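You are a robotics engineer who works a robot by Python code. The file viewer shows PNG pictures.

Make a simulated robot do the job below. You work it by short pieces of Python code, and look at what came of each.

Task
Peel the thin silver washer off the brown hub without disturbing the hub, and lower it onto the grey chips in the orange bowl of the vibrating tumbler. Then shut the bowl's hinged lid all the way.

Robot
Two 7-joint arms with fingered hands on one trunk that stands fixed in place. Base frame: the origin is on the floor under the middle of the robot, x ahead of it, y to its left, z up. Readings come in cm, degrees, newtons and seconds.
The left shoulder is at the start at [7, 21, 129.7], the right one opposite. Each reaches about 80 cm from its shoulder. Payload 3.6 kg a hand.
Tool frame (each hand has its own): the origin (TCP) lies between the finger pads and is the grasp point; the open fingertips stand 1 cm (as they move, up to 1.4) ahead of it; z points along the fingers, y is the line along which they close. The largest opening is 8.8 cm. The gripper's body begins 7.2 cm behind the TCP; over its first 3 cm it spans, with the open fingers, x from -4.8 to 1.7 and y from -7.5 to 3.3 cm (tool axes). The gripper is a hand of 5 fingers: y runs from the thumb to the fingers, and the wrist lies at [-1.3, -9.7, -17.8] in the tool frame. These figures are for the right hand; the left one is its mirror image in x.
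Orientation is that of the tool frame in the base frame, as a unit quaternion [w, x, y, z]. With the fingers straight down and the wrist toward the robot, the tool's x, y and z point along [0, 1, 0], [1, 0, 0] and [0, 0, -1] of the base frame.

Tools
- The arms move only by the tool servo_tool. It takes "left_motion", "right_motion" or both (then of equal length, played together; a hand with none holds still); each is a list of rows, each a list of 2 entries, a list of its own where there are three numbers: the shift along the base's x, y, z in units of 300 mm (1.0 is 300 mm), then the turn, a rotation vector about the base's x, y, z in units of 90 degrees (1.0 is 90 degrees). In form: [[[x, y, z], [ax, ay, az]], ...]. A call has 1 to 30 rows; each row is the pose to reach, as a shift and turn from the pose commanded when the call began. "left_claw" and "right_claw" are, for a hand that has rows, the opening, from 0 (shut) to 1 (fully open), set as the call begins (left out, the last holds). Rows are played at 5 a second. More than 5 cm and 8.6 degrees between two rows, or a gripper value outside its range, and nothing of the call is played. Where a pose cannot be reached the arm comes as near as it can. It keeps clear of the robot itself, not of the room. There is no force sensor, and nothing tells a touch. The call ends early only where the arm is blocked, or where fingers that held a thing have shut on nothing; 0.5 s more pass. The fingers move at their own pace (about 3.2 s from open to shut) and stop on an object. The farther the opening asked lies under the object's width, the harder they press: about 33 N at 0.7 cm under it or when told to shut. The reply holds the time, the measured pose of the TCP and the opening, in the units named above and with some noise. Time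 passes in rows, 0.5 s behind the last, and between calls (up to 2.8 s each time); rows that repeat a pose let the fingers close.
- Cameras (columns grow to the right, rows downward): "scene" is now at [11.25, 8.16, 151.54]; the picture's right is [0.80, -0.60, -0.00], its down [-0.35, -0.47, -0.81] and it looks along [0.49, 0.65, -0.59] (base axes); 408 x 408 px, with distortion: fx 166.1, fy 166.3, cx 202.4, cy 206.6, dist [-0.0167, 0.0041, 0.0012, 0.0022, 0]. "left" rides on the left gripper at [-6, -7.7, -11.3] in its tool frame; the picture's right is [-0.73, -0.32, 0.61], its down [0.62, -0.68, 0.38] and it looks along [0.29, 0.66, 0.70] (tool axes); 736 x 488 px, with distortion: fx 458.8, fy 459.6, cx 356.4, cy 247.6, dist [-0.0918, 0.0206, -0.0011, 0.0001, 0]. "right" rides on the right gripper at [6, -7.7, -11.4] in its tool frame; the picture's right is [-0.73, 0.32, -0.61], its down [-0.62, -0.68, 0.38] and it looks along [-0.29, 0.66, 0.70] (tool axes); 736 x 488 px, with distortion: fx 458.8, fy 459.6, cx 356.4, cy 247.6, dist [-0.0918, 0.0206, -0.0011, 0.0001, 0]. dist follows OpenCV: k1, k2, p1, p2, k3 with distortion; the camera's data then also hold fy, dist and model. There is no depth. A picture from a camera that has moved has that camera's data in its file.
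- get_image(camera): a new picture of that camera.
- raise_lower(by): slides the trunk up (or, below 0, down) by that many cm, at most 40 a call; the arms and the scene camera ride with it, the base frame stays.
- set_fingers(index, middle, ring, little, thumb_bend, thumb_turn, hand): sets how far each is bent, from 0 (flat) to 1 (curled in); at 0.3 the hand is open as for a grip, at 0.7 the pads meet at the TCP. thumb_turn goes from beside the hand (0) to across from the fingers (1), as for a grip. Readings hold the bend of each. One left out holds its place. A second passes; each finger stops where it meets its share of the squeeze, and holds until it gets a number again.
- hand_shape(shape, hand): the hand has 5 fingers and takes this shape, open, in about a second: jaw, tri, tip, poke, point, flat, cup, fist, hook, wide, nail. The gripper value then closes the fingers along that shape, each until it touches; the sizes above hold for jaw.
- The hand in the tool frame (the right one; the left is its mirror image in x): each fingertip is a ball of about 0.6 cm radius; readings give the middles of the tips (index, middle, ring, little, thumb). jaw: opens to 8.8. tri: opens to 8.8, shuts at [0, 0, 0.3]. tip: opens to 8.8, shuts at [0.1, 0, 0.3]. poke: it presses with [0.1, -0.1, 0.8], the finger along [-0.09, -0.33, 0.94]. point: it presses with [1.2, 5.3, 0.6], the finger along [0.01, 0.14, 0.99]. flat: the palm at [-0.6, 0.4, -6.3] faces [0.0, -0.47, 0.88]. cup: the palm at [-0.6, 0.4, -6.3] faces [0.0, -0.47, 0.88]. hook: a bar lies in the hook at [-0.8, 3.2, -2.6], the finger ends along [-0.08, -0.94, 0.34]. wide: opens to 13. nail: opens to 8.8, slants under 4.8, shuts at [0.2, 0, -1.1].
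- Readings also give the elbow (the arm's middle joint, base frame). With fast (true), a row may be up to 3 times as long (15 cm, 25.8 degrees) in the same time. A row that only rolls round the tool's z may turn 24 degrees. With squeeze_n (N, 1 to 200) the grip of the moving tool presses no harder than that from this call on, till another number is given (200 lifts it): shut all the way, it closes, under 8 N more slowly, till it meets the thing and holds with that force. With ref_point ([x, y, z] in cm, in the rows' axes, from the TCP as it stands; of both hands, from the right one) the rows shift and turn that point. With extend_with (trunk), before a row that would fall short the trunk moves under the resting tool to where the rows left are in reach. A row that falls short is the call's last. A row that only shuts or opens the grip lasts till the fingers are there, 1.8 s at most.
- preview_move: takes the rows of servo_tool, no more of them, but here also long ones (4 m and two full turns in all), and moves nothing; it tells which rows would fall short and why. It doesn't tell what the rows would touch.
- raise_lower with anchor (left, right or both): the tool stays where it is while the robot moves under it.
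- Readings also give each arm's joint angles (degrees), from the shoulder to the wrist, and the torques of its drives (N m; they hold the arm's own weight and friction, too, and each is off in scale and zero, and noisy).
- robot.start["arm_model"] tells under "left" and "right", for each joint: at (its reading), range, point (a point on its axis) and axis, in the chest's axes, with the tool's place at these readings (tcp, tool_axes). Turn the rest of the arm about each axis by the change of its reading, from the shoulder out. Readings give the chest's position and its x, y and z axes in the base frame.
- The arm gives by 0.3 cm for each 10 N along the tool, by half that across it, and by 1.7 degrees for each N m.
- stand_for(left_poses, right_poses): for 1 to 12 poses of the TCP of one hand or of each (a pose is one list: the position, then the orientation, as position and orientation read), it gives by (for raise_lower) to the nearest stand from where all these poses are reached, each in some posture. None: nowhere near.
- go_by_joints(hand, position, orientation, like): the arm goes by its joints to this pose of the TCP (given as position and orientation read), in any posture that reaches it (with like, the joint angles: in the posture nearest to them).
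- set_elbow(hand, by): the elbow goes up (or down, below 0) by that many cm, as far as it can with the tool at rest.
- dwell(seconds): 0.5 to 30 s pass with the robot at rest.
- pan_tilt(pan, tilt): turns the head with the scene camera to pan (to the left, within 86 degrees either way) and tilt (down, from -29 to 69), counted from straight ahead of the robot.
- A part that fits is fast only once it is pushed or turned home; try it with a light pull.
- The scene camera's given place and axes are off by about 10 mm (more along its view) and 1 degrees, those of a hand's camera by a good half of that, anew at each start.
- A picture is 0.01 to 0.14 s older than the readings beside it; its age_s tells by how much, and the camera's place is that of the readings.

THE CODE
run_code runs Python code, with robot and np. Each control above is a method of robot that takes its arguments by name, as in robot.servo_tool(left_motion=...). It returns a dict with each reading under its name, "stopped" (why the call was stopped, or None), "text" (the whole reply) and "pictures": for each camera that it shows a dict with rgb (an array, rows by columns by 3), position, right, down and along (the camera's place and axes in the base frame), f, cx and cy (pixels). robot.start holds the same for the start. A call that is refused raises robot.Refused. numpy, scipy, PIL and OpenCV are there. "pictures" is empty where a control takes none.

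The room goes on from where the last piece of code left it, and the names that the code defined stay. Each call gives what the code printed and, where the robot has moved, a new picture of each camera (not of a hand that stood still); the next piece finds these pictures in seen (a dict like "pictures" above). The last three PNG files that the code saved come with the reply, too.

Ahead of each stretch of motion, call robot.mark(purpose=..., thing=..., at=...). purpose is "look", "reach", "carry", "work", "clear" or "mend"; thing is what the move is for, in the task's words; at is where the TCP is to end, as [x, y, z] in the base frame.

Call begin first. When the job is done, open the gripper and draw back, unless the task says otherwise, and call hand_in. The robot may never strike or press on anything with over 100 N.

Request:
begin()

```text
The code runs in /workdir/runs/start0.
time: 0.0
left_position: [30.24, 38.26, 145.86]
left_orientation: [0.0, 0.707, 0.707, -0.002]
left_opening: 8.77
left_shape: jaw
left_bend: [0.3, 0.3, 0.3, 0.3, 0.3, 0.97]
left_fingertips: [[-0.55, 4.92, 0.17], [0.94, 4.96, 0.29], [2.29, 4.99, -0.02], [3.63, 4.87, -1.64], [0.01, -4.99, 0.12]]
left_joint angles: [38.7, 134.8, 0.1, 105.4, 134.1, -80.9, 11.0]
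left_joint torques: [1.05, 9.61, 4.15, -1.84, 0.07, 0.48, 0.22]
left_elbow: [-4.53, 42.81, 148.22]
right_position: [52.91, 1.23, 138.53]
right_orientation: [0.0, 0.708, 0.706, 0.0]
right_opening: 8.78
right_shape: jaw
right_bend: [0.3, 0.3, 0.3, 0.3, 0.3, 0.97]
right_fingertips: [[0.52, 4.88, 0.21], [-0.97, 4.99, 0.3], [-2.32, 4.97, -0.04], [-3.56, 4.87, -1.56], [0.03, -4.99, 0.07]]
right_joint angles: [135.4, 13.4, -102.7, 80.8, -80.2, 80.8, -114.3]
right_joint torques: [15.18, 1.22, 5.27, -4.06, -0.22, -0.36, -0.02]
right_elbow: [28.75, -25.47, 150.82]
trunk travel left (down, up): [-83.3, 10.7]
chest position: [0.17, 0.16, 129.61]
chest axes: [[1.0, -0.0004, -0.0016], [0.0004, 1.0, -0.0013], [0.0016, 0.0013, 1.0]]
head pan, tilt: [53.0, 35.8]
at 0 s; pictures: scene, right, left
```

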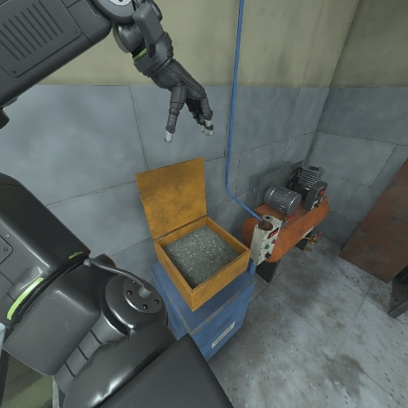

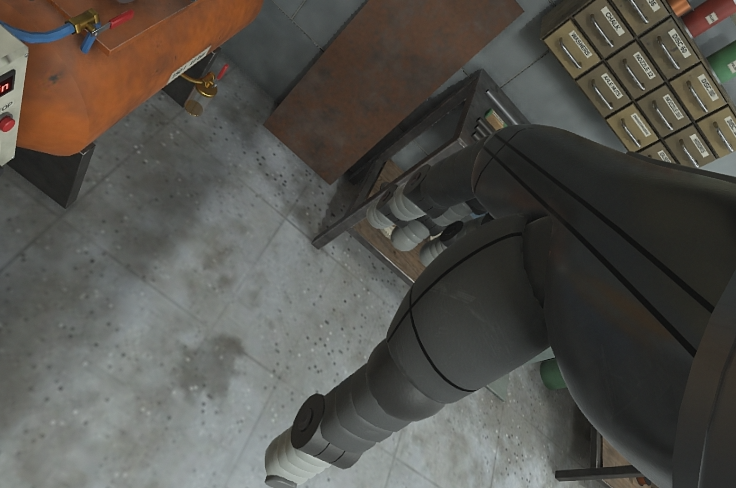

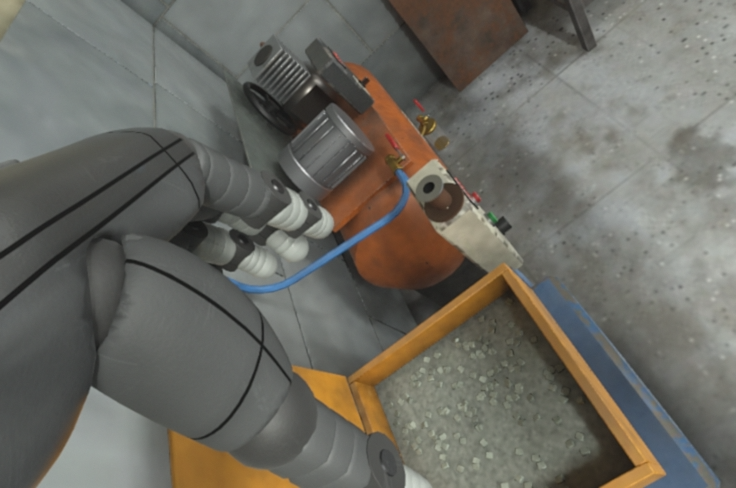

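```python
from PIL import Image
import cv2, json
S=robot.start
print(S.keys())
for k,p in S['pictures'].items():
    print(k,{a:b for a,b in p.items() if a!='rgb'})
print(json.dumps(S['arm_model']))
def crop(p,box,s,name):
    im=Image.fromarray(np.asarray(p['rgb']).astype(np.uint8)).crop(box)
    im.resize((int(im.width*s),int(im.height*s)),Image.BICUBIC).save(name)
crop(S['pictures']['scene'],(120,140,330,370),4.5,'a.png')
crop(S['pictures']['left'],(370,130,550,310),5,'b.png')
```

```text
dict_keys(['stopped', 'text', 'time', 'left_position', 'left_orientation', 'left_opening', 'left_shape', 'left_bend', 'left_fingertips', 'left_joint angles', 'left_joint torques', 'left_elbow', 'right_position', 'right_orientation', 'right_opening', 'right_shape', 'right_bend', 'right_fingertips', 'right_joint angles', 'right_joint torques', 'right_elbow', 'trunk travel left (down, up)', 'chest position', 'chest axes', 'head pan, tilt', 'pictures', 'arm_model'])
scene {'position': array([ 11.25,   8.16, 151.54]), 'right': array([ 7.989e-01, -6.015e-01, -5.000e-04]), 'down': array([-0.3531, -0.4683, -0.8099]), 'along': array([ 0.4869,  0.6473, -0.5865]), 'f': 166.1, 'cx': 202.4, 'cy': 206.6, 'fy': 166.3, 'dist': array([-0.0167,  0.0041,  0.0012,  0.0022,  0.    ]), 'model': 'radial', 'age_s': 0.037}
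right {'position': array([ 45.19,   7.13, 149.95]), 'right': array([ 0.3226, -0.7255,  0.6079]), 'down': array([-0.6823, -0.6234, -0.382 ]), 'along': array([ 0.656 , -0.2915, -0.6962]), 'f': 458.8, 'cx': 356.4, 'cy': 247.6, 'fy': 459.6, 'dist': array([-0.0918,  0.0206, -0.0011,  0.0001,  0.    ]), 'model': 'radial', 'age_s': 0.027}
left {'position': array([ 22.67,  32.14, 157.14]), 'right': array([-0.3241, -0.7254, -0.6073]), 'down': array([-0.681 ,  0.6244, -0.3825]), 'along': array([ 0.6567,  0.2896, -0.6964]), 'f': 458.8, 'cx': 356.4, 'cy': 247.6, 'fy': 459.6, 'dist': array([-0.0918,  0.0206, -0.0011,  0.0001,  0.    ]), 'model': 'radial', 'age_s': 0.038}
{"left": {"at": [38.67, 134.81, 0.07, 105.42, 134.1, -80.86, 11.03], "range": [[-66.0, 170.0], [-23.0, 147.0], [-147.0, 147.0], [2.0, 144.0], [-164.0, 164.0], [-81.0, 81.0], [-172.0, 172.0]], "point": [[6.79, 14.07, 0.04], [6.79, 20.86, 0.05], [2.73, 27.39, 5.12], [-4.48, 42.6, 18.76], [2.98, 42.82, 25.06], [20.18, 39.05, 34.13], [23.5, 39.06, 29.74]], "axis": [[0.0, -1.0, -0.0013], [0.7798, -0.0008, 0.6261], [0.4413, -0.7087, -0.5505], [0.4452, 0.7055, -0.5514], [-0.8685, 0.1901, -0.4579], [-0.1531, -0.9813, -0.117], [-0.6035, -0.0009, 0.7973]], "slides": [false, false, false, false, false, false, false], "tcp": [29.9, 37.81, 16.36], "tool_axes": [[0.0006, 1.0, 0.0016], [1.0, -0.0006, 0.0022], [0.0022, 0.0016, -1.0]]}, "right": {"at": [135.35, 13.43, -102.68, 80.79, -80.19, 80.8, -114.26], "range": [[-66.0, 170.0], [-23.0, 147.0], [-147.0, 147.0], [2.0, 144.0], [-164.0, 164.0], [-81.0, 81.0], [-172.0, 172.0]], "point": [[6.79, -14.4, 0.01], [6.79, -21.19, 0.0], [13.07, -23.34, 6.37], [28.64, -25.58, 21.28], [34.38, -18.31, 24.38], [42.7, -0.5, 26.74], [46.03, -0.5, 22.35]], "axis": [[0.0, -1.0, -0.0013], [0.7126, 0.0009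, -0.7016], [0.6824, -0.2331, 0.6928], [-0.6594, 0.2126, 0.7211], [0.4205, 0.8994, 0.1193], [-0.7265, 0.4126, -0.5496], [0.6037, 0.0012, -0.7972]], "slides": [false, false, false, false, false, false, false], "tcp": [52.44, 0.79, 8.98], "tool_axes": [[0.0007, 1.0, 0.002], [1.0, -0.0007, 0.0024], [0.0024, 0.002, -1.0]]}}
at 0 s; pictures: a.png, b.png
```

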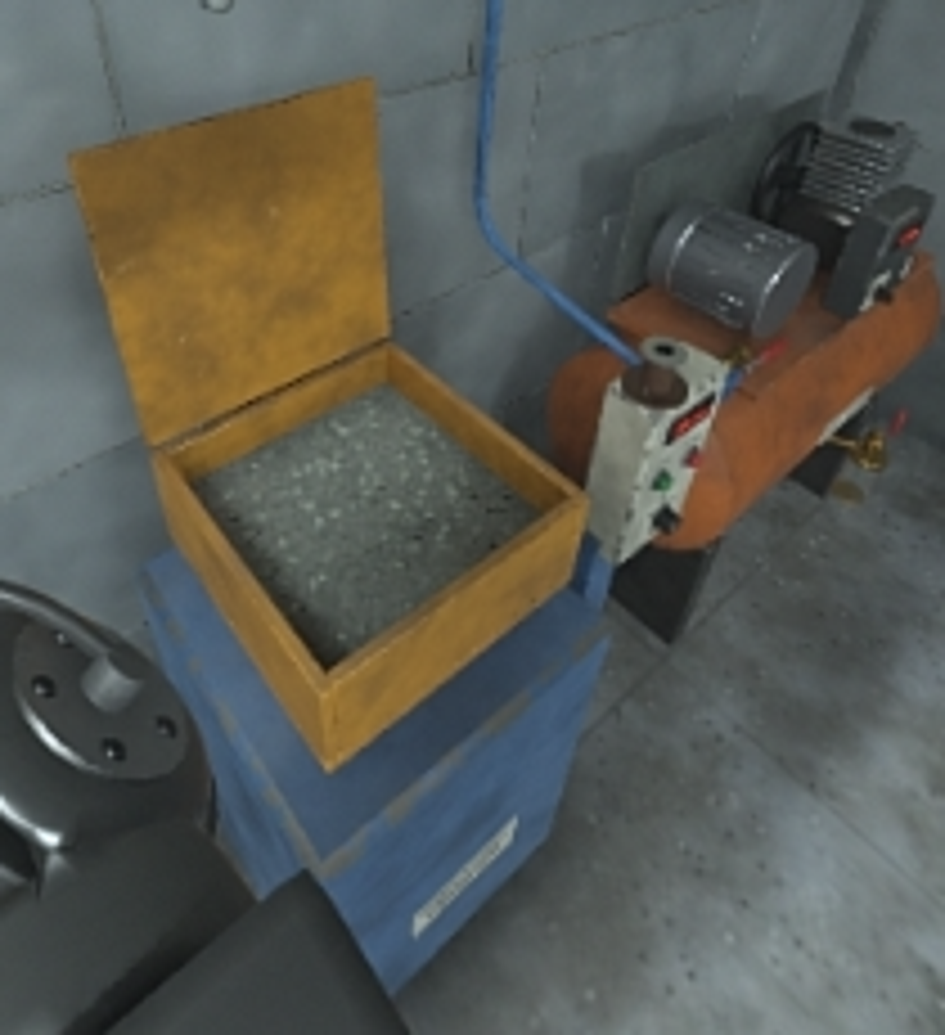

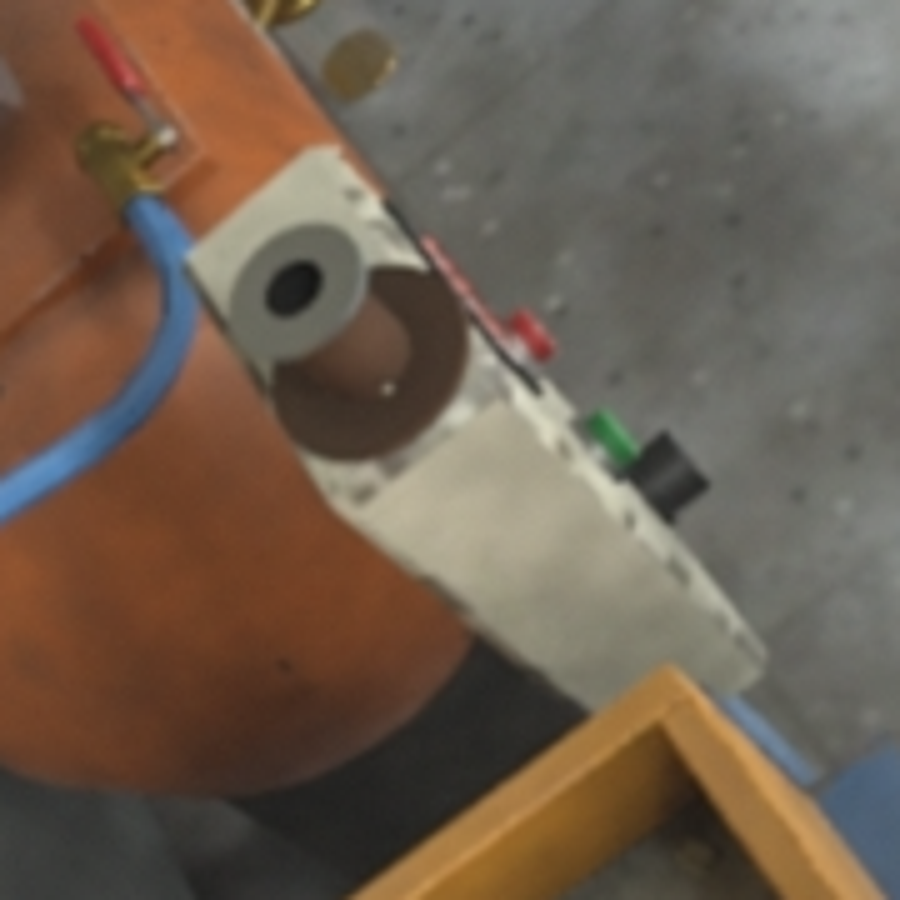

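```python
from scipy.spatial.transform import Rotation as Ro
def KD(p): return np.array([[p['f'],0,p['cx']],[0,p['fy'],p['cy']],[0,0,1.]]), np.array(p['dist'],float)
def ray(p,uv):
    K,D=KD(p)
    n=cv2.undistortPoints(np.array([[uv]],float),K,D)[0,0]
    d=n[0]*np.array(p['right'])+n[1]*np.array(p['down'])+np.array(p['along'])
    return np.array(p['position'],float), d/np.linalg.norm(d)
def proj(p,X):
    K,D=KD(p); X=np.atleast_2d(np.array(X,float))-p['position']
    C=np.stack([X@p['right'],X@p['down'],X@p['along']],1)
    return cv2.projectPoints(C,np.zeros(3),np.zeros(3),K,D)[0][:,0]
def tri(*obs):
    A=np.zeros((3,3));b=np.zeros(3);rs=[]
    for p,uv in obs:
        o,d=ray(p,uv);M=np.eye(3)-np.outer(d,d);A+=M;b+=M@o;rs.append((o,M))
    X=np.linalg.solve(A,b)
    return X.round(2),[round(float(np.linalg.norm(M@(X-o))),2) for o,M in rs]
def onz(p,uv,z):
    o,d=ray(p,uv);return o+d*(z-o[2])/d[2]
sc=S['pictures']['scene'];L0=S['pictures']['left'];R0=S['pictures']['right']
a=lambda x,y:(120+x/4.5-.5,140+y/4.5-.5)
b=lambda x,y:(370+x/5-.5,130+y/5-.5)
print('washer',tri((sc,a(664,351)),(L0,b(294,288))))
print('bowl front right',tri((sc,a(587,496)),(L0,b(672,667))))
print('bowl back right',tri((sc,a(391,341)),(L0,(349,377))))
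print('bowl front left',tri((sc,a(329,685)),(L0,(666,474))))
print('red',tri((sc,a(696,460)),(L0,b(535,333))), tri((sc,a(696,460)),(L0,b(535,333)),(R0,(7,124))))
print('black',tri((sc,a(668,522)),(L0,b(680,470))))
crop(L0,(150,240,736,488),2,'a.png')
crop(sc,(235,200,295,280),12,'b.png')
```

```text
washer (array([76.49, 39.75, 98.66]), [0.84, 0.84])
bowl front right (array([65.41, 38.47, 83.04]), [0.45, 0.45])
bowl back right (array([69.99, 80.92, 76.27]), [0.34, 0.34])
bowl front left (array([26.87, 36.72, 87.89]), [0.88, 0.88])
red (array([82.88, 35.01, 80.67]), [0.62, 0.62]) (array([81.15, 35.1 , 83.08]), [1.18, 0.59, 1.17])
black (array([78.91, 34.16, 72.33]), [0.52, 0.52])
at 0 s; pictures: a.png, b.png
```

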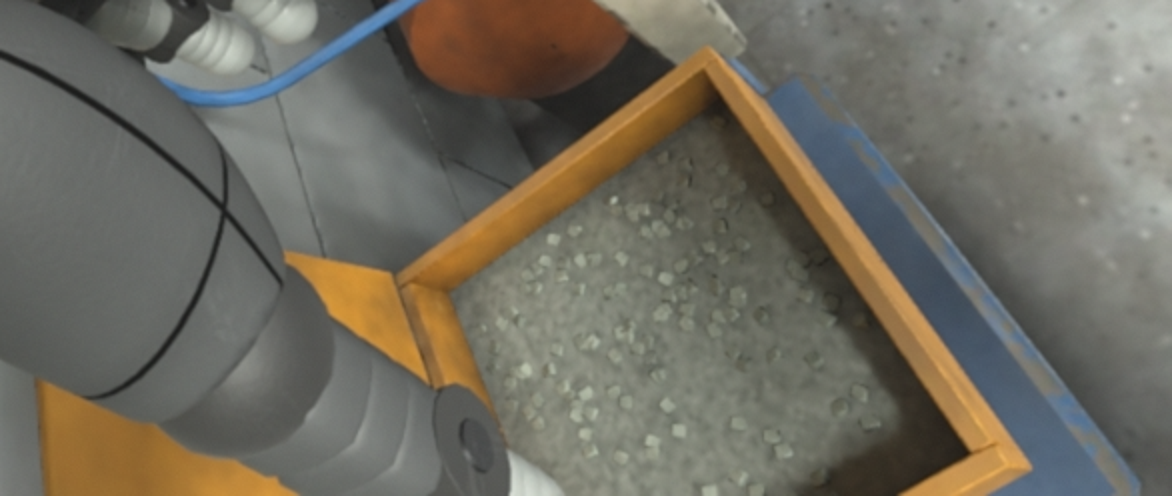

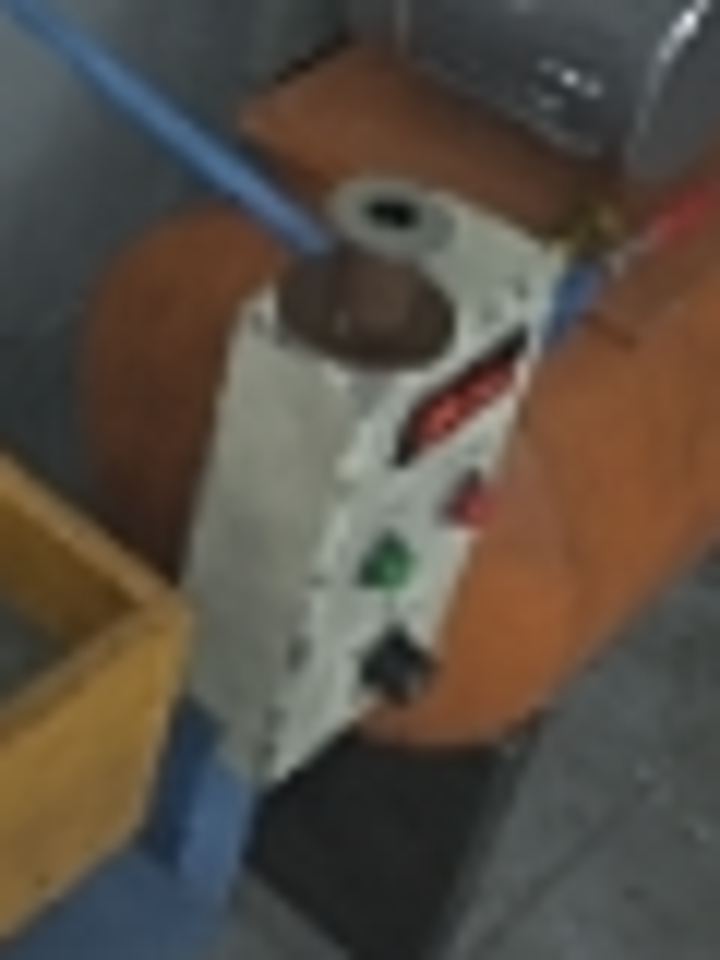

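```python
def avg(cam,n=6):
    ps=[robot.get_image(camera=cam) for _ in range(n)]
    p=dict(ps[-1]['pictures'][cam]); p['rgb']=np.mean([q['pictures'][cam]['rgb'] for q in ps],0)
    for k in ['position','right','down','along']: p[k]=np.mean([q['pictures'][cam][k] for q in ps],0)
    return p,ps[-1]
sc,r=avg('scene');L0,_=avg('left');R0,_=avg('right')
print(r['text'])
def Rq(q): return Ro.from_quat([q[1],q[2],q[3],q[0]])
def qR(R):
    q=R.as_quat(); return [float(q[3]),float(q[0]),float(q[1]),float(q[2])]
def tips(r,h='left'): return Rq(r[h+'_orientation']).apply(r[h+'_fingertips'])+r[h+'_position']
from PIL import ImageDraw
def view(p,box,s,name,pts=None,grid=10,gain=1,lines=None):
    im=Image.fromarray(np.clip(np.asarray(p['rgb'],float)*gain,0,255).astype(np.uint8)).crop(box)
    im=im.resize((int(im.width*s),int(im.height*s)),Image.BICUBIC);d=ImageDraw.Draw(im)
    T=lambda u,v:((u+.5-box[0])*s,(v+.5-box[1])*s)
    if grid:
        for u in range(-(-box[0]//grid)*grid,box[2],grid):
            x=T(u,0)[0];d.line([x,0,x,8],fill='yellow');d.text((x+2,8),str(u),fill='yellow')
        for v in range(-(-box[1]//grid)*grid,box[3],grid):
            y=T(0,v)[1];d.line([0,y,8,y],fill='yellow');d.text((10,y-5),str(v),fill='yellow')
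    if pts is not None:
        for u,v in pts:
            x,y=T(u,v);d.ellipse([x-2,y-2,x+2,y+2],fill='red')
    if lines is not None:
        for l in lines: d.line([T(u,v) for u,v in l],fill='cyan')
    im.save(name)
view(sc,(150,80,230,155),12,'a.png',proj(sc,tips(S)))
view(L0,(180,150,480,488),3,'b.png',proj(L0,tips(S)),20)
view(sc,(125,145,345,375),4.5,'c.png')
```

```text
taken
at 0 s; pictures: a.png, b.png, c.png
```

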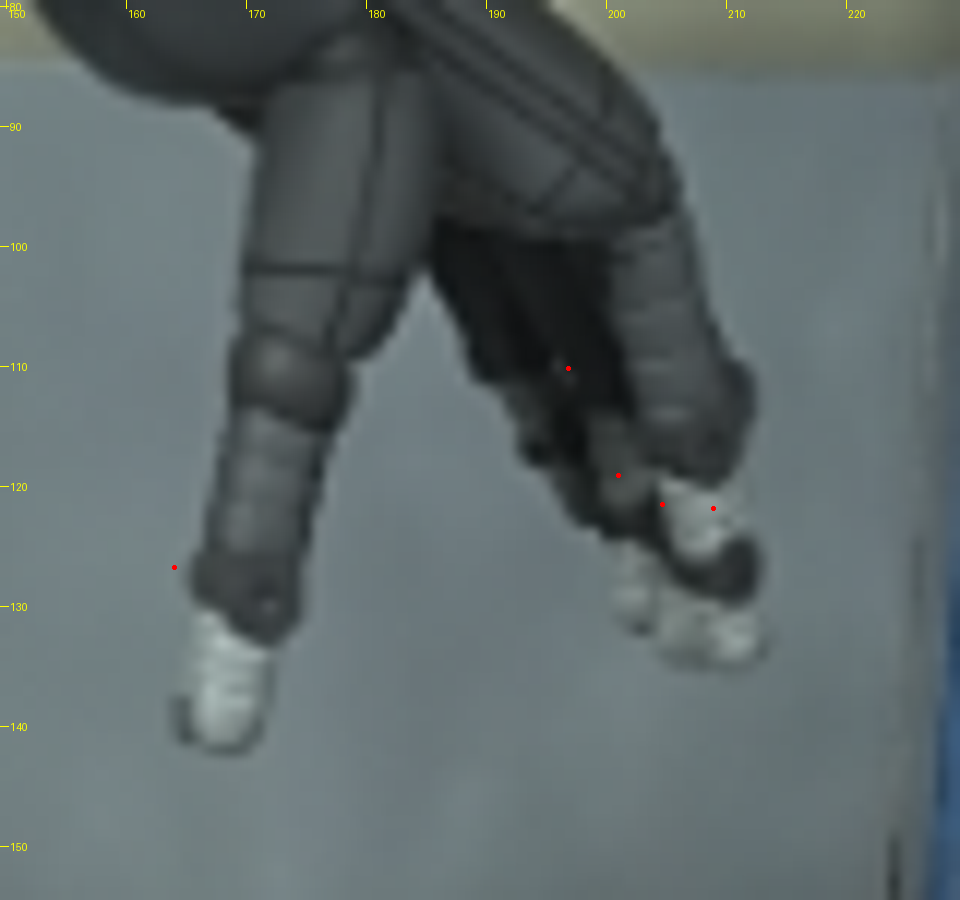

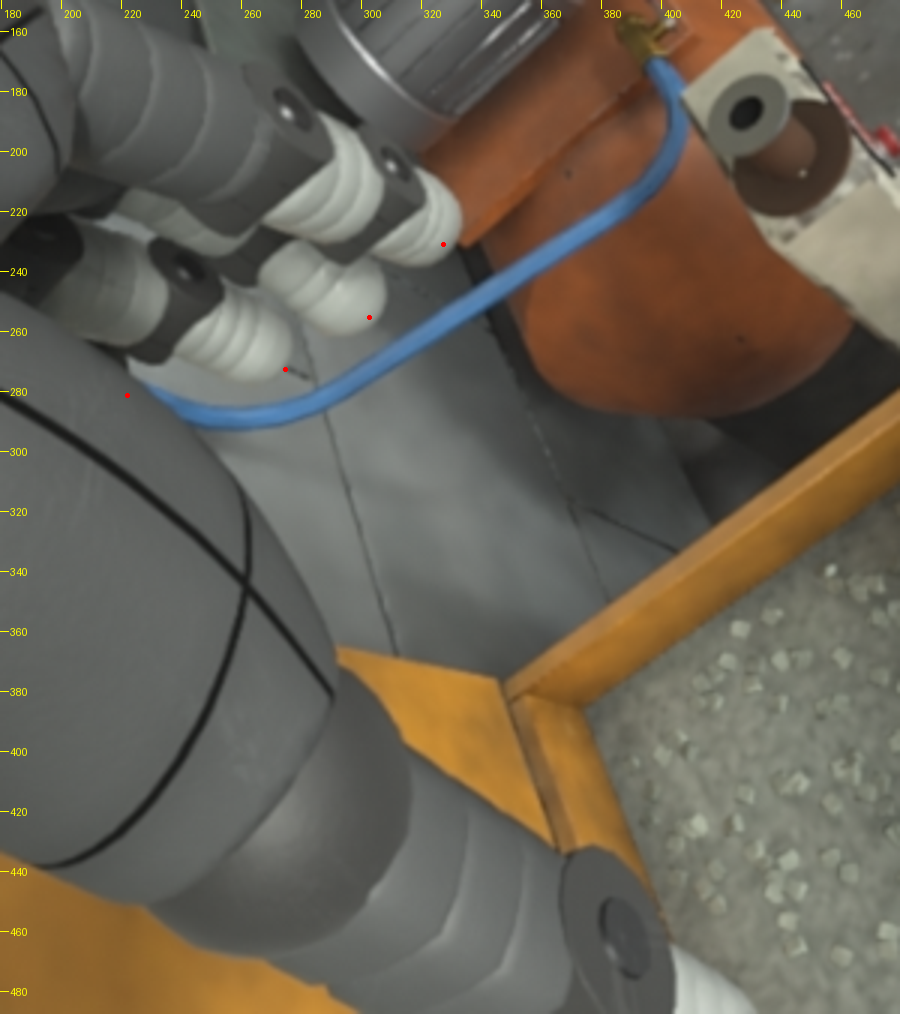

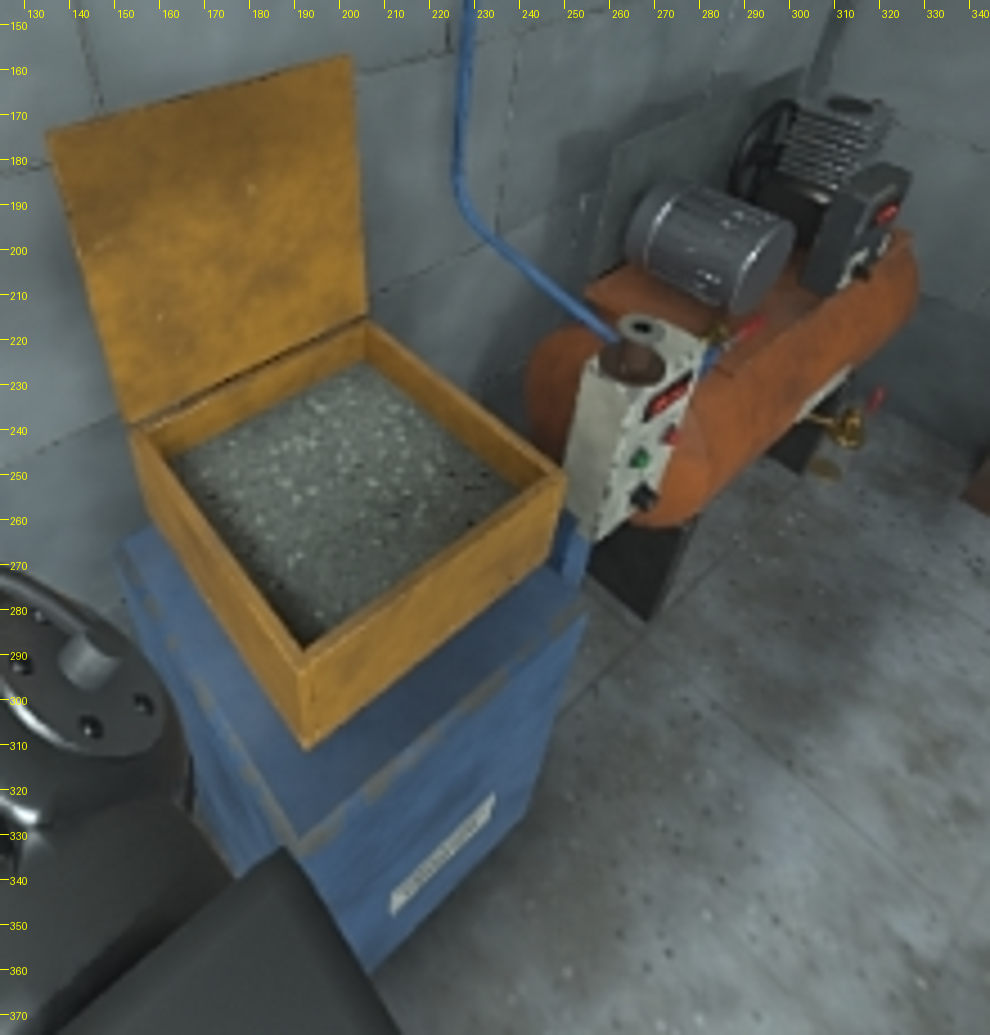

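```python
view(sc,(240,160,408,330),6,'a.png',gain=1.5)
view(L0,(300,0,640,300),3,'b.png',None,20,gain=1.2)
view(R0,(0,0,360,280),3,'c.png',None,20,gain=1.3)
```

```text
at 0 s; pictures: a.png, b.png, c.png
```

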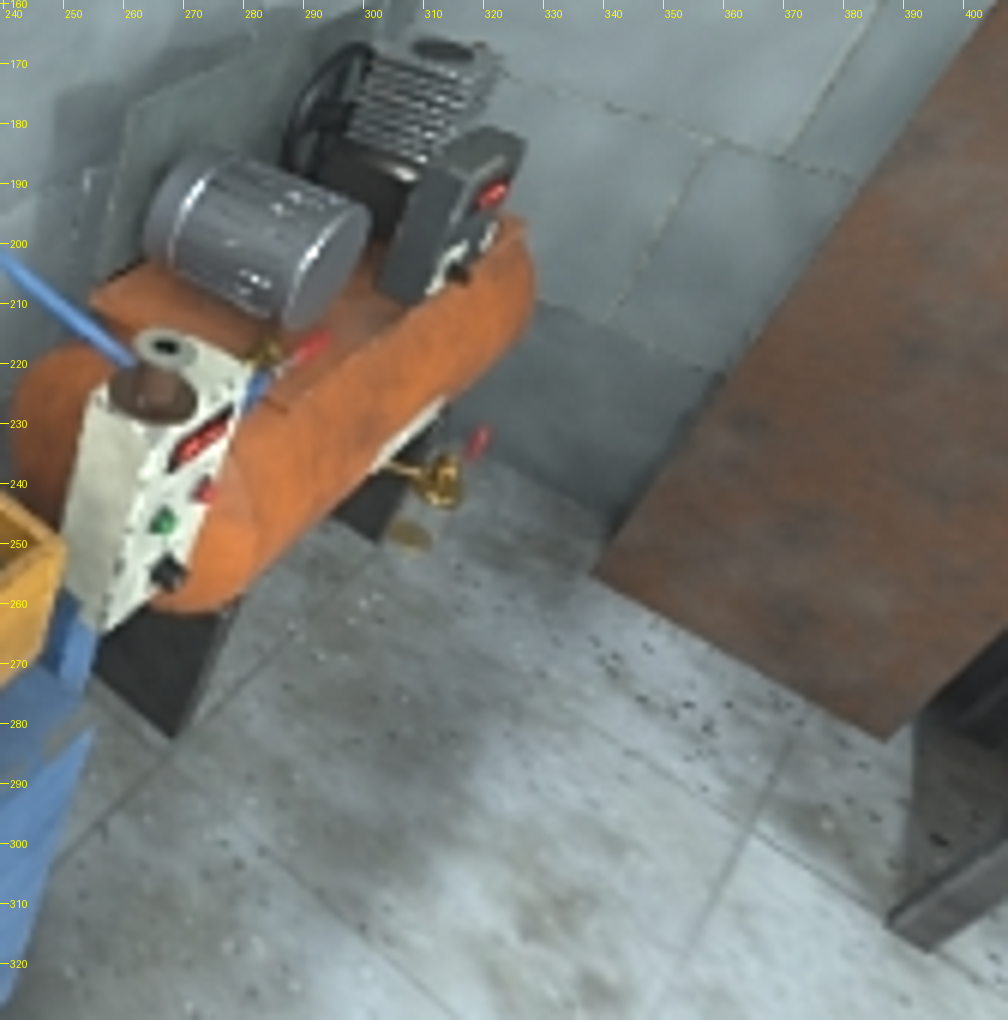

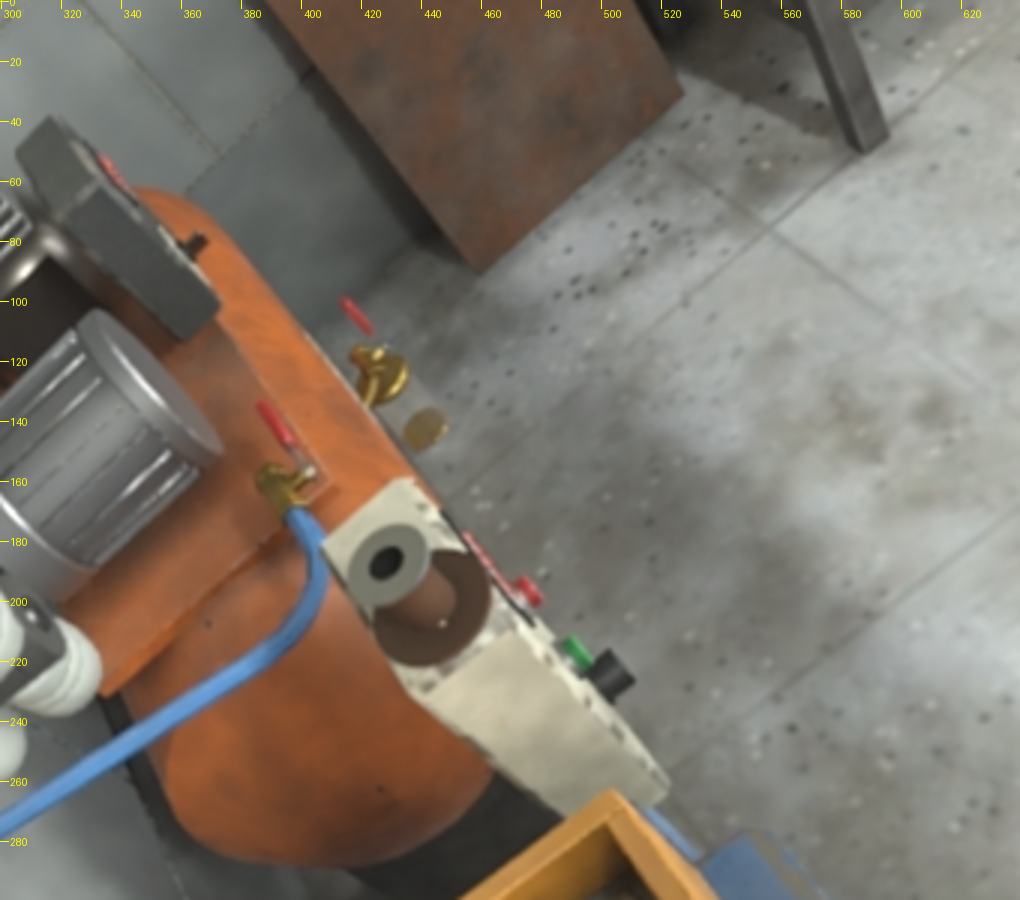

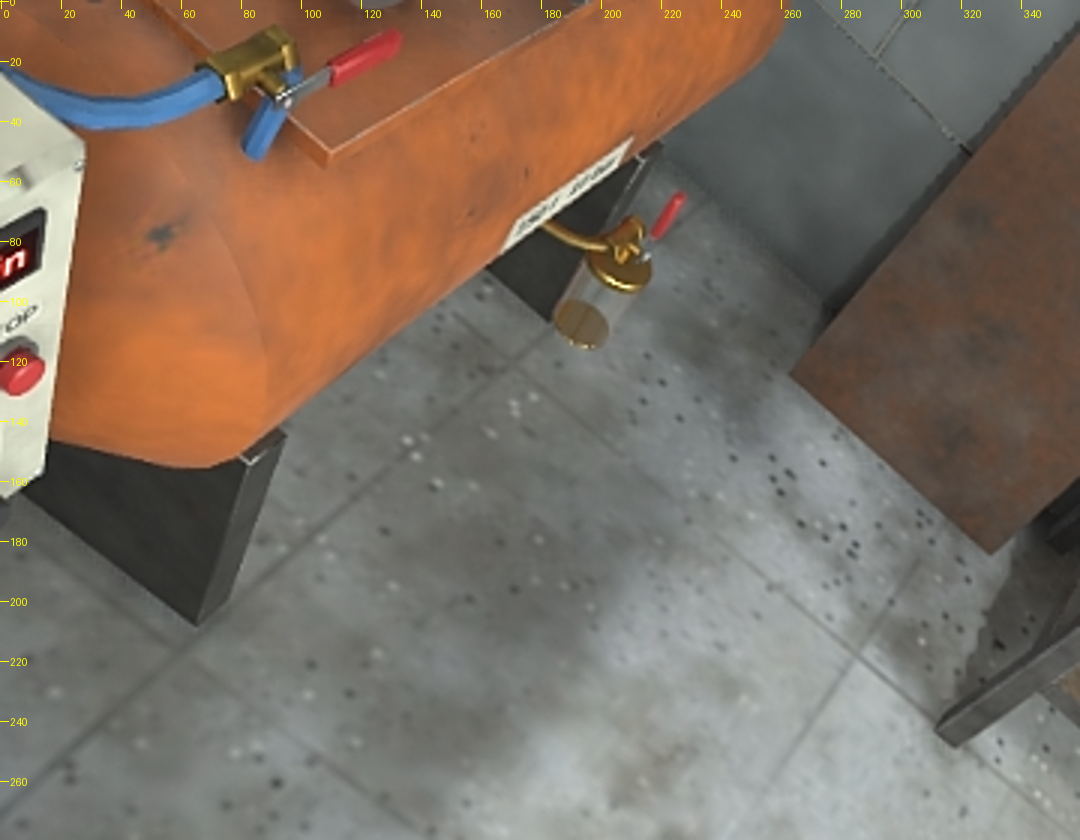

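```python
from scipy.optimize import least_squares
A_=lambda x,y:(240+x/6-.5,160+y/6-.5)
B_=lambda x,y:(300+x/3-.5,y/3-.5)
C_=lambda x,y:(x/3-.5,y/3-.5)
c_=lambda x,y:(125+x/4.5-.5,145+y/4.5-.5)
l_=lambda x,y:(180+x/3-.5,150+y/3-.5)
views={'s':('scene',sc),'l':('left',L0),'r':('right',R0)}
P={
'plate1':dict(s=A_(589,573),l=B_(479,273),r=C_(789,374)),
'plate2':dict(s=A_(886,743),l=B_(685,94),r=C_(990,555)),
'leg1':dict(s=A_(887,927),l=B_(864,154),r=C_(934,733)),
'leg2':dict(s=A_(929,953),l=B_(891,136),r=C_(954,749)),
'foot':dict(s=A_(175,741),r=C_(196,628)),
'foot2':dict(s=A_(378,545),r=C_(549,322)),
'cross':dict(s=A_(741,849),l=B_(773,229),r=C_(857,655)),
'drip':dict(s=A_(409,537),l=B_(426,429),r=C_(581,324)),
'h1':dict(s=A_(327,338),l=B_(263,404),r=C_(398,39)),
'h2':dict(s=A_(484,430),l=B_(346,301),r=C_(680,198)),
'boxc':dict(s=A_(252,368),l=B_(410,477),r=C_(85,144)),
'red':dict(s=A_(208,491),l=B_(533,590),r=C_(27,378)),
'washer':dict(s=A_(166,347),l=B_(386,563)),
'bFR':dict(s=c_(566,473),l=B_(613,789)),
'bBR':dict(s=c_(369,318),l=l_(503,683)),
'bFL':dict(s=c_(306,665),l=(665.5,433.5+40)),
'bBL':dict(s=c_(130,428)),
'lidR':dict(s=c_(352,55),l=l_(335,647)),
'lidL':dict(s=c_(46,133)),
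'plat':dict(s=A_(89,297),l=B_(99,694)),
}
del P['lidR']['l'],P['plat']
floor=['plate1','plate2','leg1','leg2','foot','foot2','cross']
T0=tips(S)
known=[('s',T0[4],(168.3,139.3),.8),('s',T0[0],(210.6,131.8),.8),('s',T0[1],(206.5,132),1.2),
       ('l',T0[0],l_(418,222),3),('l',T0[1],l_(343,293),3),('l',T0[2],l_(252,342),4)]
def corr(p,e):
    q=dict(p);M=np.stack([p['right'],p['down'],p['along']],1)
    M2=M@Ro.from_rotvec(np.radians(e[3:])).as_matrix()
    q['position']=p['position']+M@e[:3];q['right'],q['down'],q['along']=M2.T
    return q
cams=['scene','left','right']
def BA(extra=None):
    names=[n for n in P if n not in('lidL','lidR') or len(P[n])>1]
    X0=[tri(*[(views[v][1],uv) for v,uv in P[n].items()])[0] if len(P[n])>1 else onz(sc,P[n]['s'],88) for n in names]
    def res(x):
        E={c:x[6*i:6*i+6] for i,c in enumerate(cams)};X=dict(zip(names,x[18:].reshape(-1,3)))
        V={k:corr(p,E[c]) for k,(c,p) in views.items()};r=[]
        r+=list(E['scene']/[1,1,1.5,1,1,1]);r+=list(E['left']/.55);r+=list(E['right']/.55)
        for n in names:
            for v,uv in P[n].items(): r+=list((proj(V[v],X[n])[0]-uv)/(.5 if v[0]=='s' else 1))
            if n in floor:r.append(X[n][2]/.5)
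        for v,Xk,uv,s in known:r+=list((proj(V[v],Xk)[0]-uv)/s)
        for n in['bBR','bFL','bBL']:r.append((X[n][2]-X['bFR'][2])/.1)
        r+=list((X['bFL']+X['bBR']-X['bFR']-X['bBL'])[:2]/.3)
        u=X['bFL']-X['bFR'];w=X['bBR']-X['bFR'];r.append(u@w/np.linalg.norm(u)/.2)
        if extra:r+=extra(X,V)
        return np.array(r)
    o=least_squares(res,np.r_[np.zeros(18),np.ravel(X0)],loss='soft_l1')
    x=o.x;E={c:x[6*i:6*i+6] for i,c in enumerate(cams)};X=dict(zip(names,x[18:].reshape(-1,3)))
    sd=np.sqrt(np.diag(np.linalg.inv(o.jac.T@o.jac)))
    print('cost',o.cost,{c:E[c].round(2) for c in E})
    V={k:corr(p,E[c]) for k,(c,p) in views.items()}
    for i,n in enumerate(names):print(n,X[n].round(2),sd[18+3*i:21+3*i].round(2),{v:(proj(V[v],X[n])[0]-uv).round(1).tolist() for v,uv in P[n].items()})
    for v,Xk,uv,s in known:print(v,(proj(V[v],Xk)[0]-uv).round(1))
    return E,X,V
E,X,V=BA()
```

```text
cost 27.206956741923335 {'scene': array([-0.47, -0.54, -2.  ,  1.06,  0.02,  0.19]), 'left': array([ 0.16,  0.24,  1.34, -0.03,  0.11, -0.73]), 'right': array([-0.31,  0.42, -0.24,  0.02,  0.17, -0.44])}
plate1 [2.062e+02 1.260e+01 8.000e-02] [2.34 1.43 0.51] {'s': [0.3, 0.4], 'l': [-0.4, 0.9], 'r': [0.2, -0.4]}
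plate2 [206.31 -29.44  -0.  ] [2.47 1.53 0.49] {'s': [-0.2, 0.0], 'l': [-0.0, -0.2], 'r': [0.4, 0.2]}
leg1 [ 1.7066e+02 -3.6150e+01 -1.0000e-02] [2.03 1.43 0.49] {'s': [-0.1, -0.1], 'l': [0.9, 0.2], 'r': [0.6, -0.5]}
leg2 [ 1.7058e+02 -4.0230e+01 -2.0000e-02] [2.05 1.46 0.49] {'s': [-0.5, 0.0], 'l': [0.1, -0.5], 'r': [0.8, 0.2]}
foot [1.1516e+02 4.0420e+01 1.0000e-02] [1.32 1.16 0.5 ] {'s': [0.1, 0.1], 'r': [-0.1, -0.2]}
foot2 [181.55  40.68  -0.  ] [1.99 1.36 0.5 ] {'s': [0.1, 0.0], 'r': [-0.1, -0.1]}
cross [ 1.7128e+02 -2.0390e+01 -7.0000e-02] [2.   1.38 0.5 ] {'s': [1.1, -2.9], 'l': [-0.1, 0.4], 'r': [-0.8, 1.2]}
drip [170.28  34.58  15.77] [3.12 1.22 2.63] {'s': [0.4, 0.1], 'l': [-0.3, 0.1], 'r': [-0.4, 0.0]}
h1 [119.    42.85  79.63] [1.44 0.74 1.06] {'s': [0.0, -0.1], 'l': [0.2, 0.2], 'r': [0.1, -0.0]}
h2 [165.01  31.65  46.39] [2.81 1.07 1.98] {'s': [0.3, 0.3], 'l': [-0.2, -0.1], 'r': [-0.4, -0.2]}
boxc [82.77 35.89 97.63] [0.93 0.55 0.8 ] {'s': [-0.3, 0.1], 'l': [-1.6, -1.2], 'r': [-0.2, 0.7]}
red [79.62 34.65 85.43] [0.85 0.52 0.83] {'s': [-0.1, 0.2], 'l': [0.4, -0.0], 'r': [0.0, -0.5]}
washer [ 73.91  39.28 102.2 ] [0.93 0.43 0.89] {'s': [0.1, -0.1], 'l': [0.0, 0.2]}
bFR [62.64 37.58 89.05] [0.95 0.48 1.27] {'s': [0.4, -1.2], 'l': [0.8, -1.1]}
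bBR [62.31 72.66 89.06] [1.   1.03 1.27] {'s': [-0.2, -0.9], 'l': [1.0, 1.1]}
bFL [26.89 36.93 89.06] [0.53 0.56 1.27] {'s': [-0.9, 0.4], 'l': [-1.3, -0.1]}
bBL [26.54 72.16 89.06] [0.62 1.18 1.27] {'s': [0.1, 0.3]}
s [ 0.5 -1. ]
s [-0.3  0.8]
s [-0.2  0.1]
l [ 1.2 -1.4]
l [-0.4  1.1]
l [-0.6  3.1]
at 0 s; pictures: none, as the robot has not moved
```

```python
np.set_printoptions(suppress=True,precision=2,linewidth=150)
def onax(p,uv,ax,val):
    o,d=ray(p,uv);return o+d*(val-o[ax])/d[ax]
print('lidR',onax(V['s'],P['lidR']['s'],0,62.3),'lidL',onax(V['s'],P['lidL']['s'],0,26.5))
print('lid edge in left',onax(V['l'],l_(335,647),0,62.3),onax(V['l'],l_(499,680),0,62.3))
print('lid bottom scene',onax(V['s'],c_(366,313),0,62.3))
print('chips',onax(V['s'],c_(364,362),1,71),onax(V['l'],l_(585,708),1,71))
W=[onz(V['l'],b(x,y),102.2) for x,y in [(229,312),(275,362),(362,265),(318,223),(255,250),(342,325)]]
print(np.array(W),[np.linalg.norm(w-X['washer']) for w in W])
for z in [96,97,97.6]:
    F=np.array([onz(V['l'],b(x,y),z) for x,y in [(272,400),(340,459),(430,420),(468,335),(410,268)]])
    o=least_squares(lambda c:np.linalg.norm(F[:,:2]-c[:2],axis=1)-c[2],[74,39,4]);print(z,o.x)
print([onz(V['l'],b(x,y),97.6) for x,y in[(186,258),(335,146),(520,385),(340,515)]])
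view(L0,(400,160,480,240),12,'a.png')
view(L0,(0,0,736,488),1.5,'b.png',grid=40,gain=1.2)
view(sc,(0,0,408,408),2.5,'c.png',grid=40,gain=1.3)
```

```text
lidR [ 62.3   76.33 124.87] lidL [ 26.5   76.77 124.61]
lid edge in left [ 62.3   73.63 103.08] [62.3  72.3  90.17]
lid bottom scene [62.3  73.15 88.94]
chips [60.32 71.   82.37] [60.9  71.   83.58]
[[ 74.97  41.39 102.2 ]
 [ 72.01  41.05 102.2 ]
 [ 72.81  37.1  102.2 ]
 [ 75.44  37.43 102.2 ]
 [ 76.34  39.57 102.2 ]
 [ 71.41  38.68 102.2 ]] [np.float64(2.3687367737311527), np.float64(2.598378151246239), np.float64(2.4327989887680985), np.float64(2.3949583773747434), np.float64(2.453992492963225), np.float64(2.5647434420809714)]
96 [74.91 39.41  3.69]
97 [74.05 39.3   3.63]
97.6 [73.54 39.23  3.59]
[array([82.83, 42.37, 97.6 ]), array([82.23, 35.78, 97.6 ]), array([68.8 , 35.76, 97.6 ]), array([69.25, 42.77, 97.6 ])]
at 0 s; pictures: a.png, b.png, c.png
```

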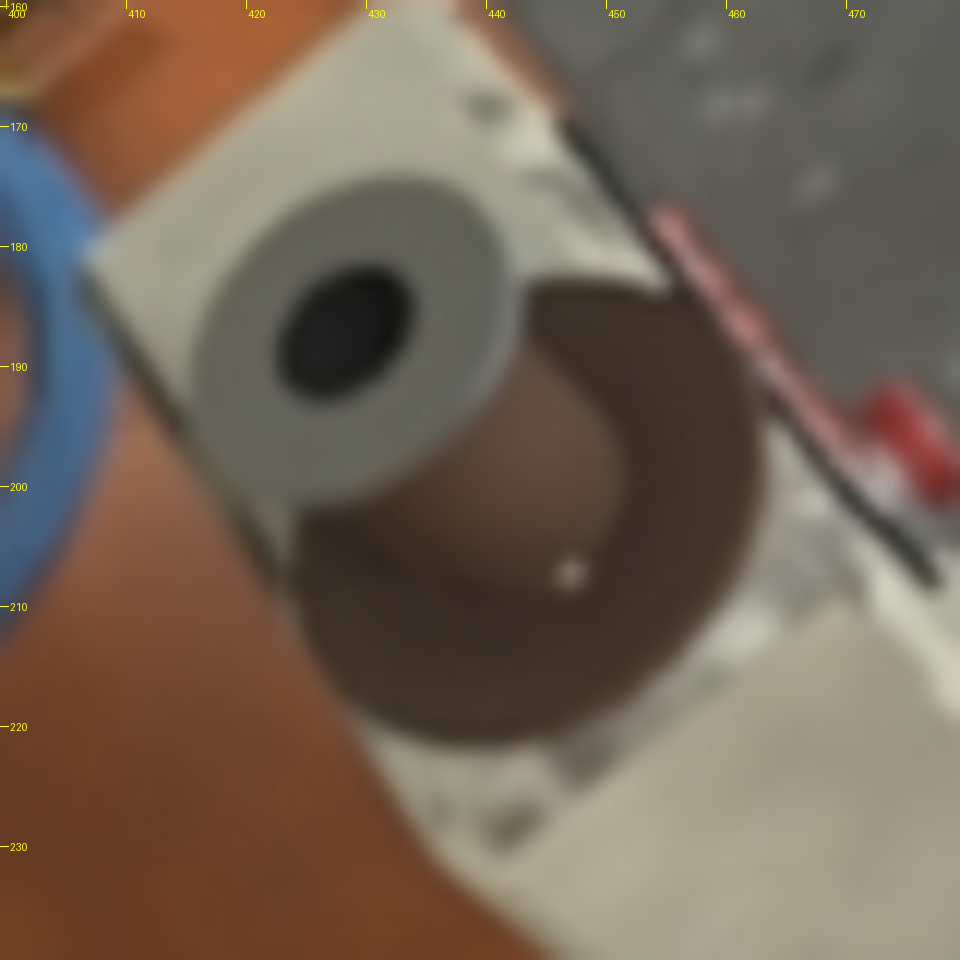

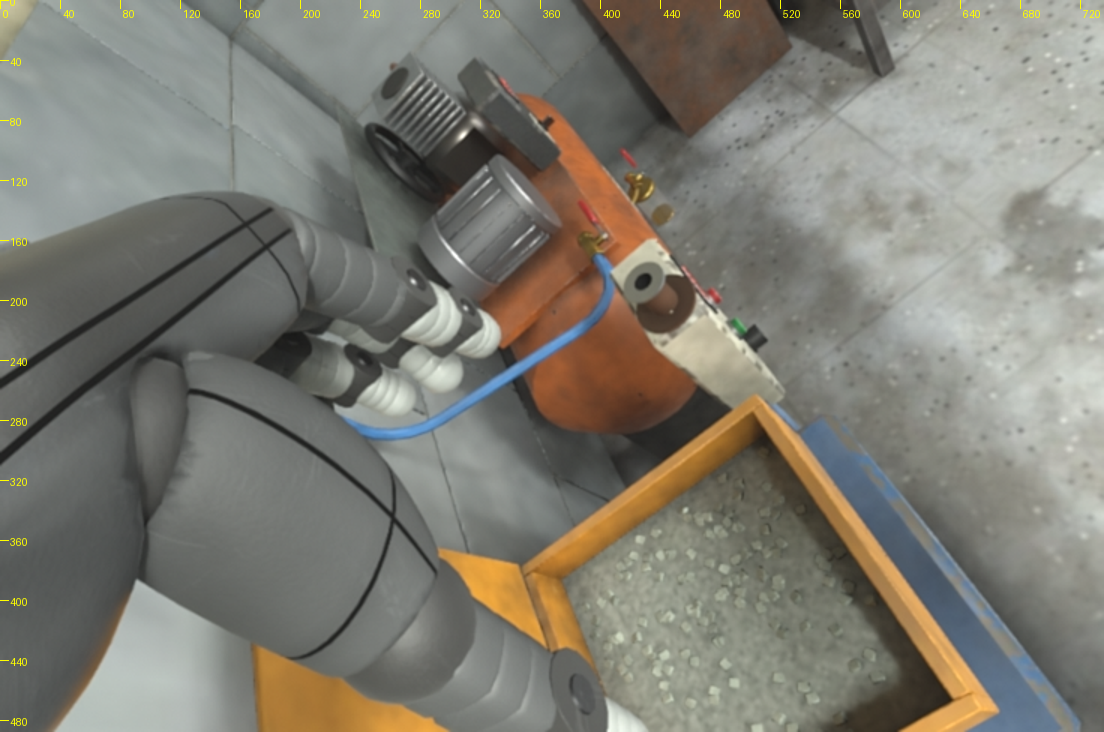

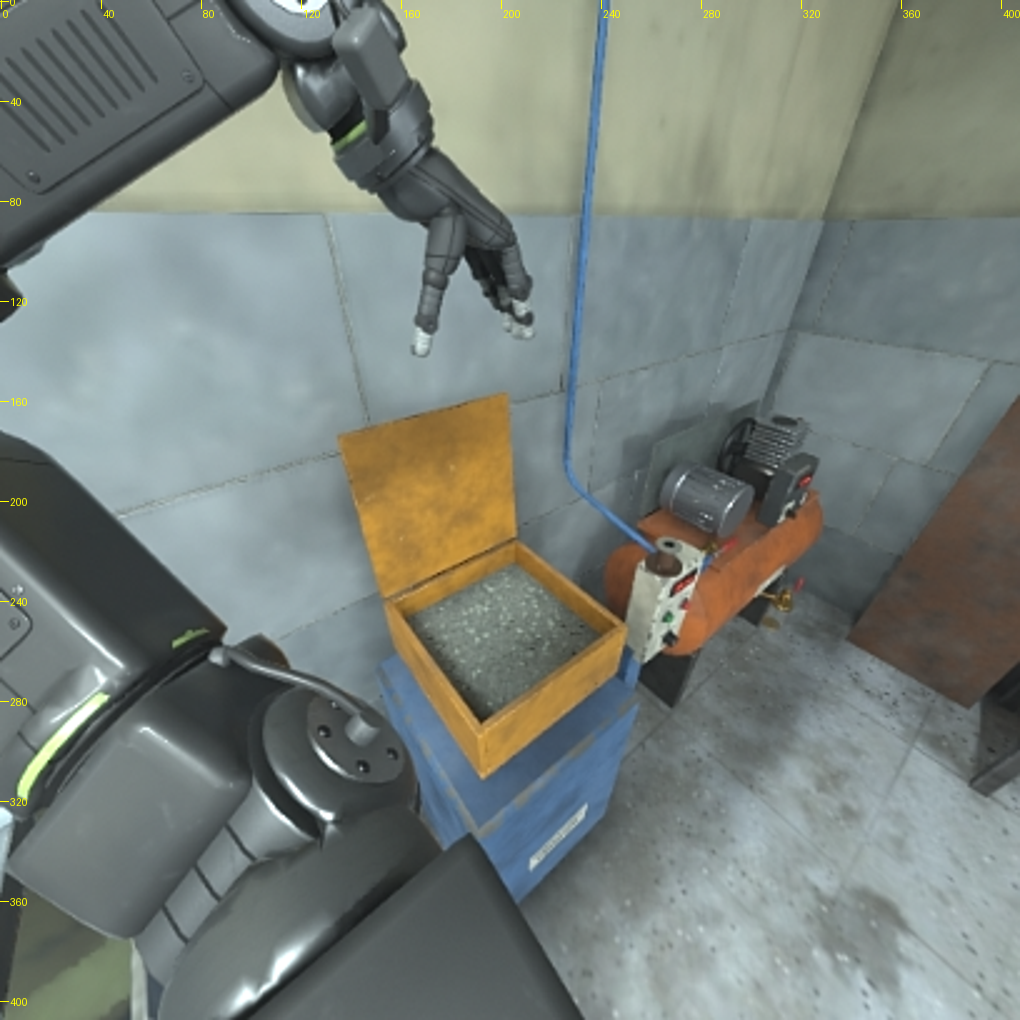

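```python
AM=S['arm_model']
def fk(q,h='left',chest=np.array([0.17,0.16,129.61])):
    m=AM[h];Rm=np.eye(3);t=np.zeros(3);pts=[]
    for i in range(7):
        p=np.array(m['point'][i]);ax=np.array(m['axis'][i]);ax=ax/np.linalg.norm(ax)
        pts.append(Rm@p+t+chest)
        Ri=Ro.from_rotvec(ax*np.radians(q[i]-m['at'][i])).as_matrix()
        t=Rm@(p-Ri@p)+t;Rm=Rm@Ri
    return Rm@m['tcp']+t+chest,Rm@np.array(m['tool_axes']).T,np.array(pts)
for e in[2,10,20,30]:
    q=list(AM['left']['at']);q[3]=e;_,_,pt=fk(q);print(e,np.linalg.norm(pt[5]-pt[1]))
RD=Ro.from_matrix(np.array([[0,1,0],[1,0,0],[0,0,-1.]]).T)
def ori(yaw,pitch=0,roll=0): # pitch>0: fingers lean away from the wrist
    return Ro.from_euler('z',yaw,degrees=True)*Ro.from_euler('y',-pitch,degrees=True)*Ro.from_euler('x',roll,degrees=True)*RD
for yaw in[0,20]:
  for pit in[0,4,8,12]:
    R=ori(yaw,pit);p=np.array([73.9,39.3,102.8]);w=p+R.apply([1.3,-9.7,-17.8])
    r=robot.stand_for(left_poses=[list(p)+qR(R)])
    print(yaw,pit,w,np.linalg.norm(w[:2]-[7,21]),r['text'])
```

```text
2 59.90067099512209
10 60.0881640784663
20 59.91116060617235
30 59.278502075033344
0 0 [ 64.2  40.6 120.6] 60.4648658313239 by: None
0 4 [ 62.98  40.6  119.88] 59.31391266016345 by: None
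0 8 [ 61.82  40.6  119.08] 58.21577522117839 by: None
0 12 [ 60.71  40.6  118.19] 57.17557677051398 by: None
20 0 [ 64.34  37.2  120.6 ] 59.585955854297154 by: None
20 4 [ 63.2   36.79 119.88] 58.37129052188156 by: None
20 8 [ 62.1   36.39 119.08] 57.2098036442146 by: None
20 12 [ 61.06  36.01 118.19] 56.10714250399793 by: -10.0
at 0 s; pictures: scene
```

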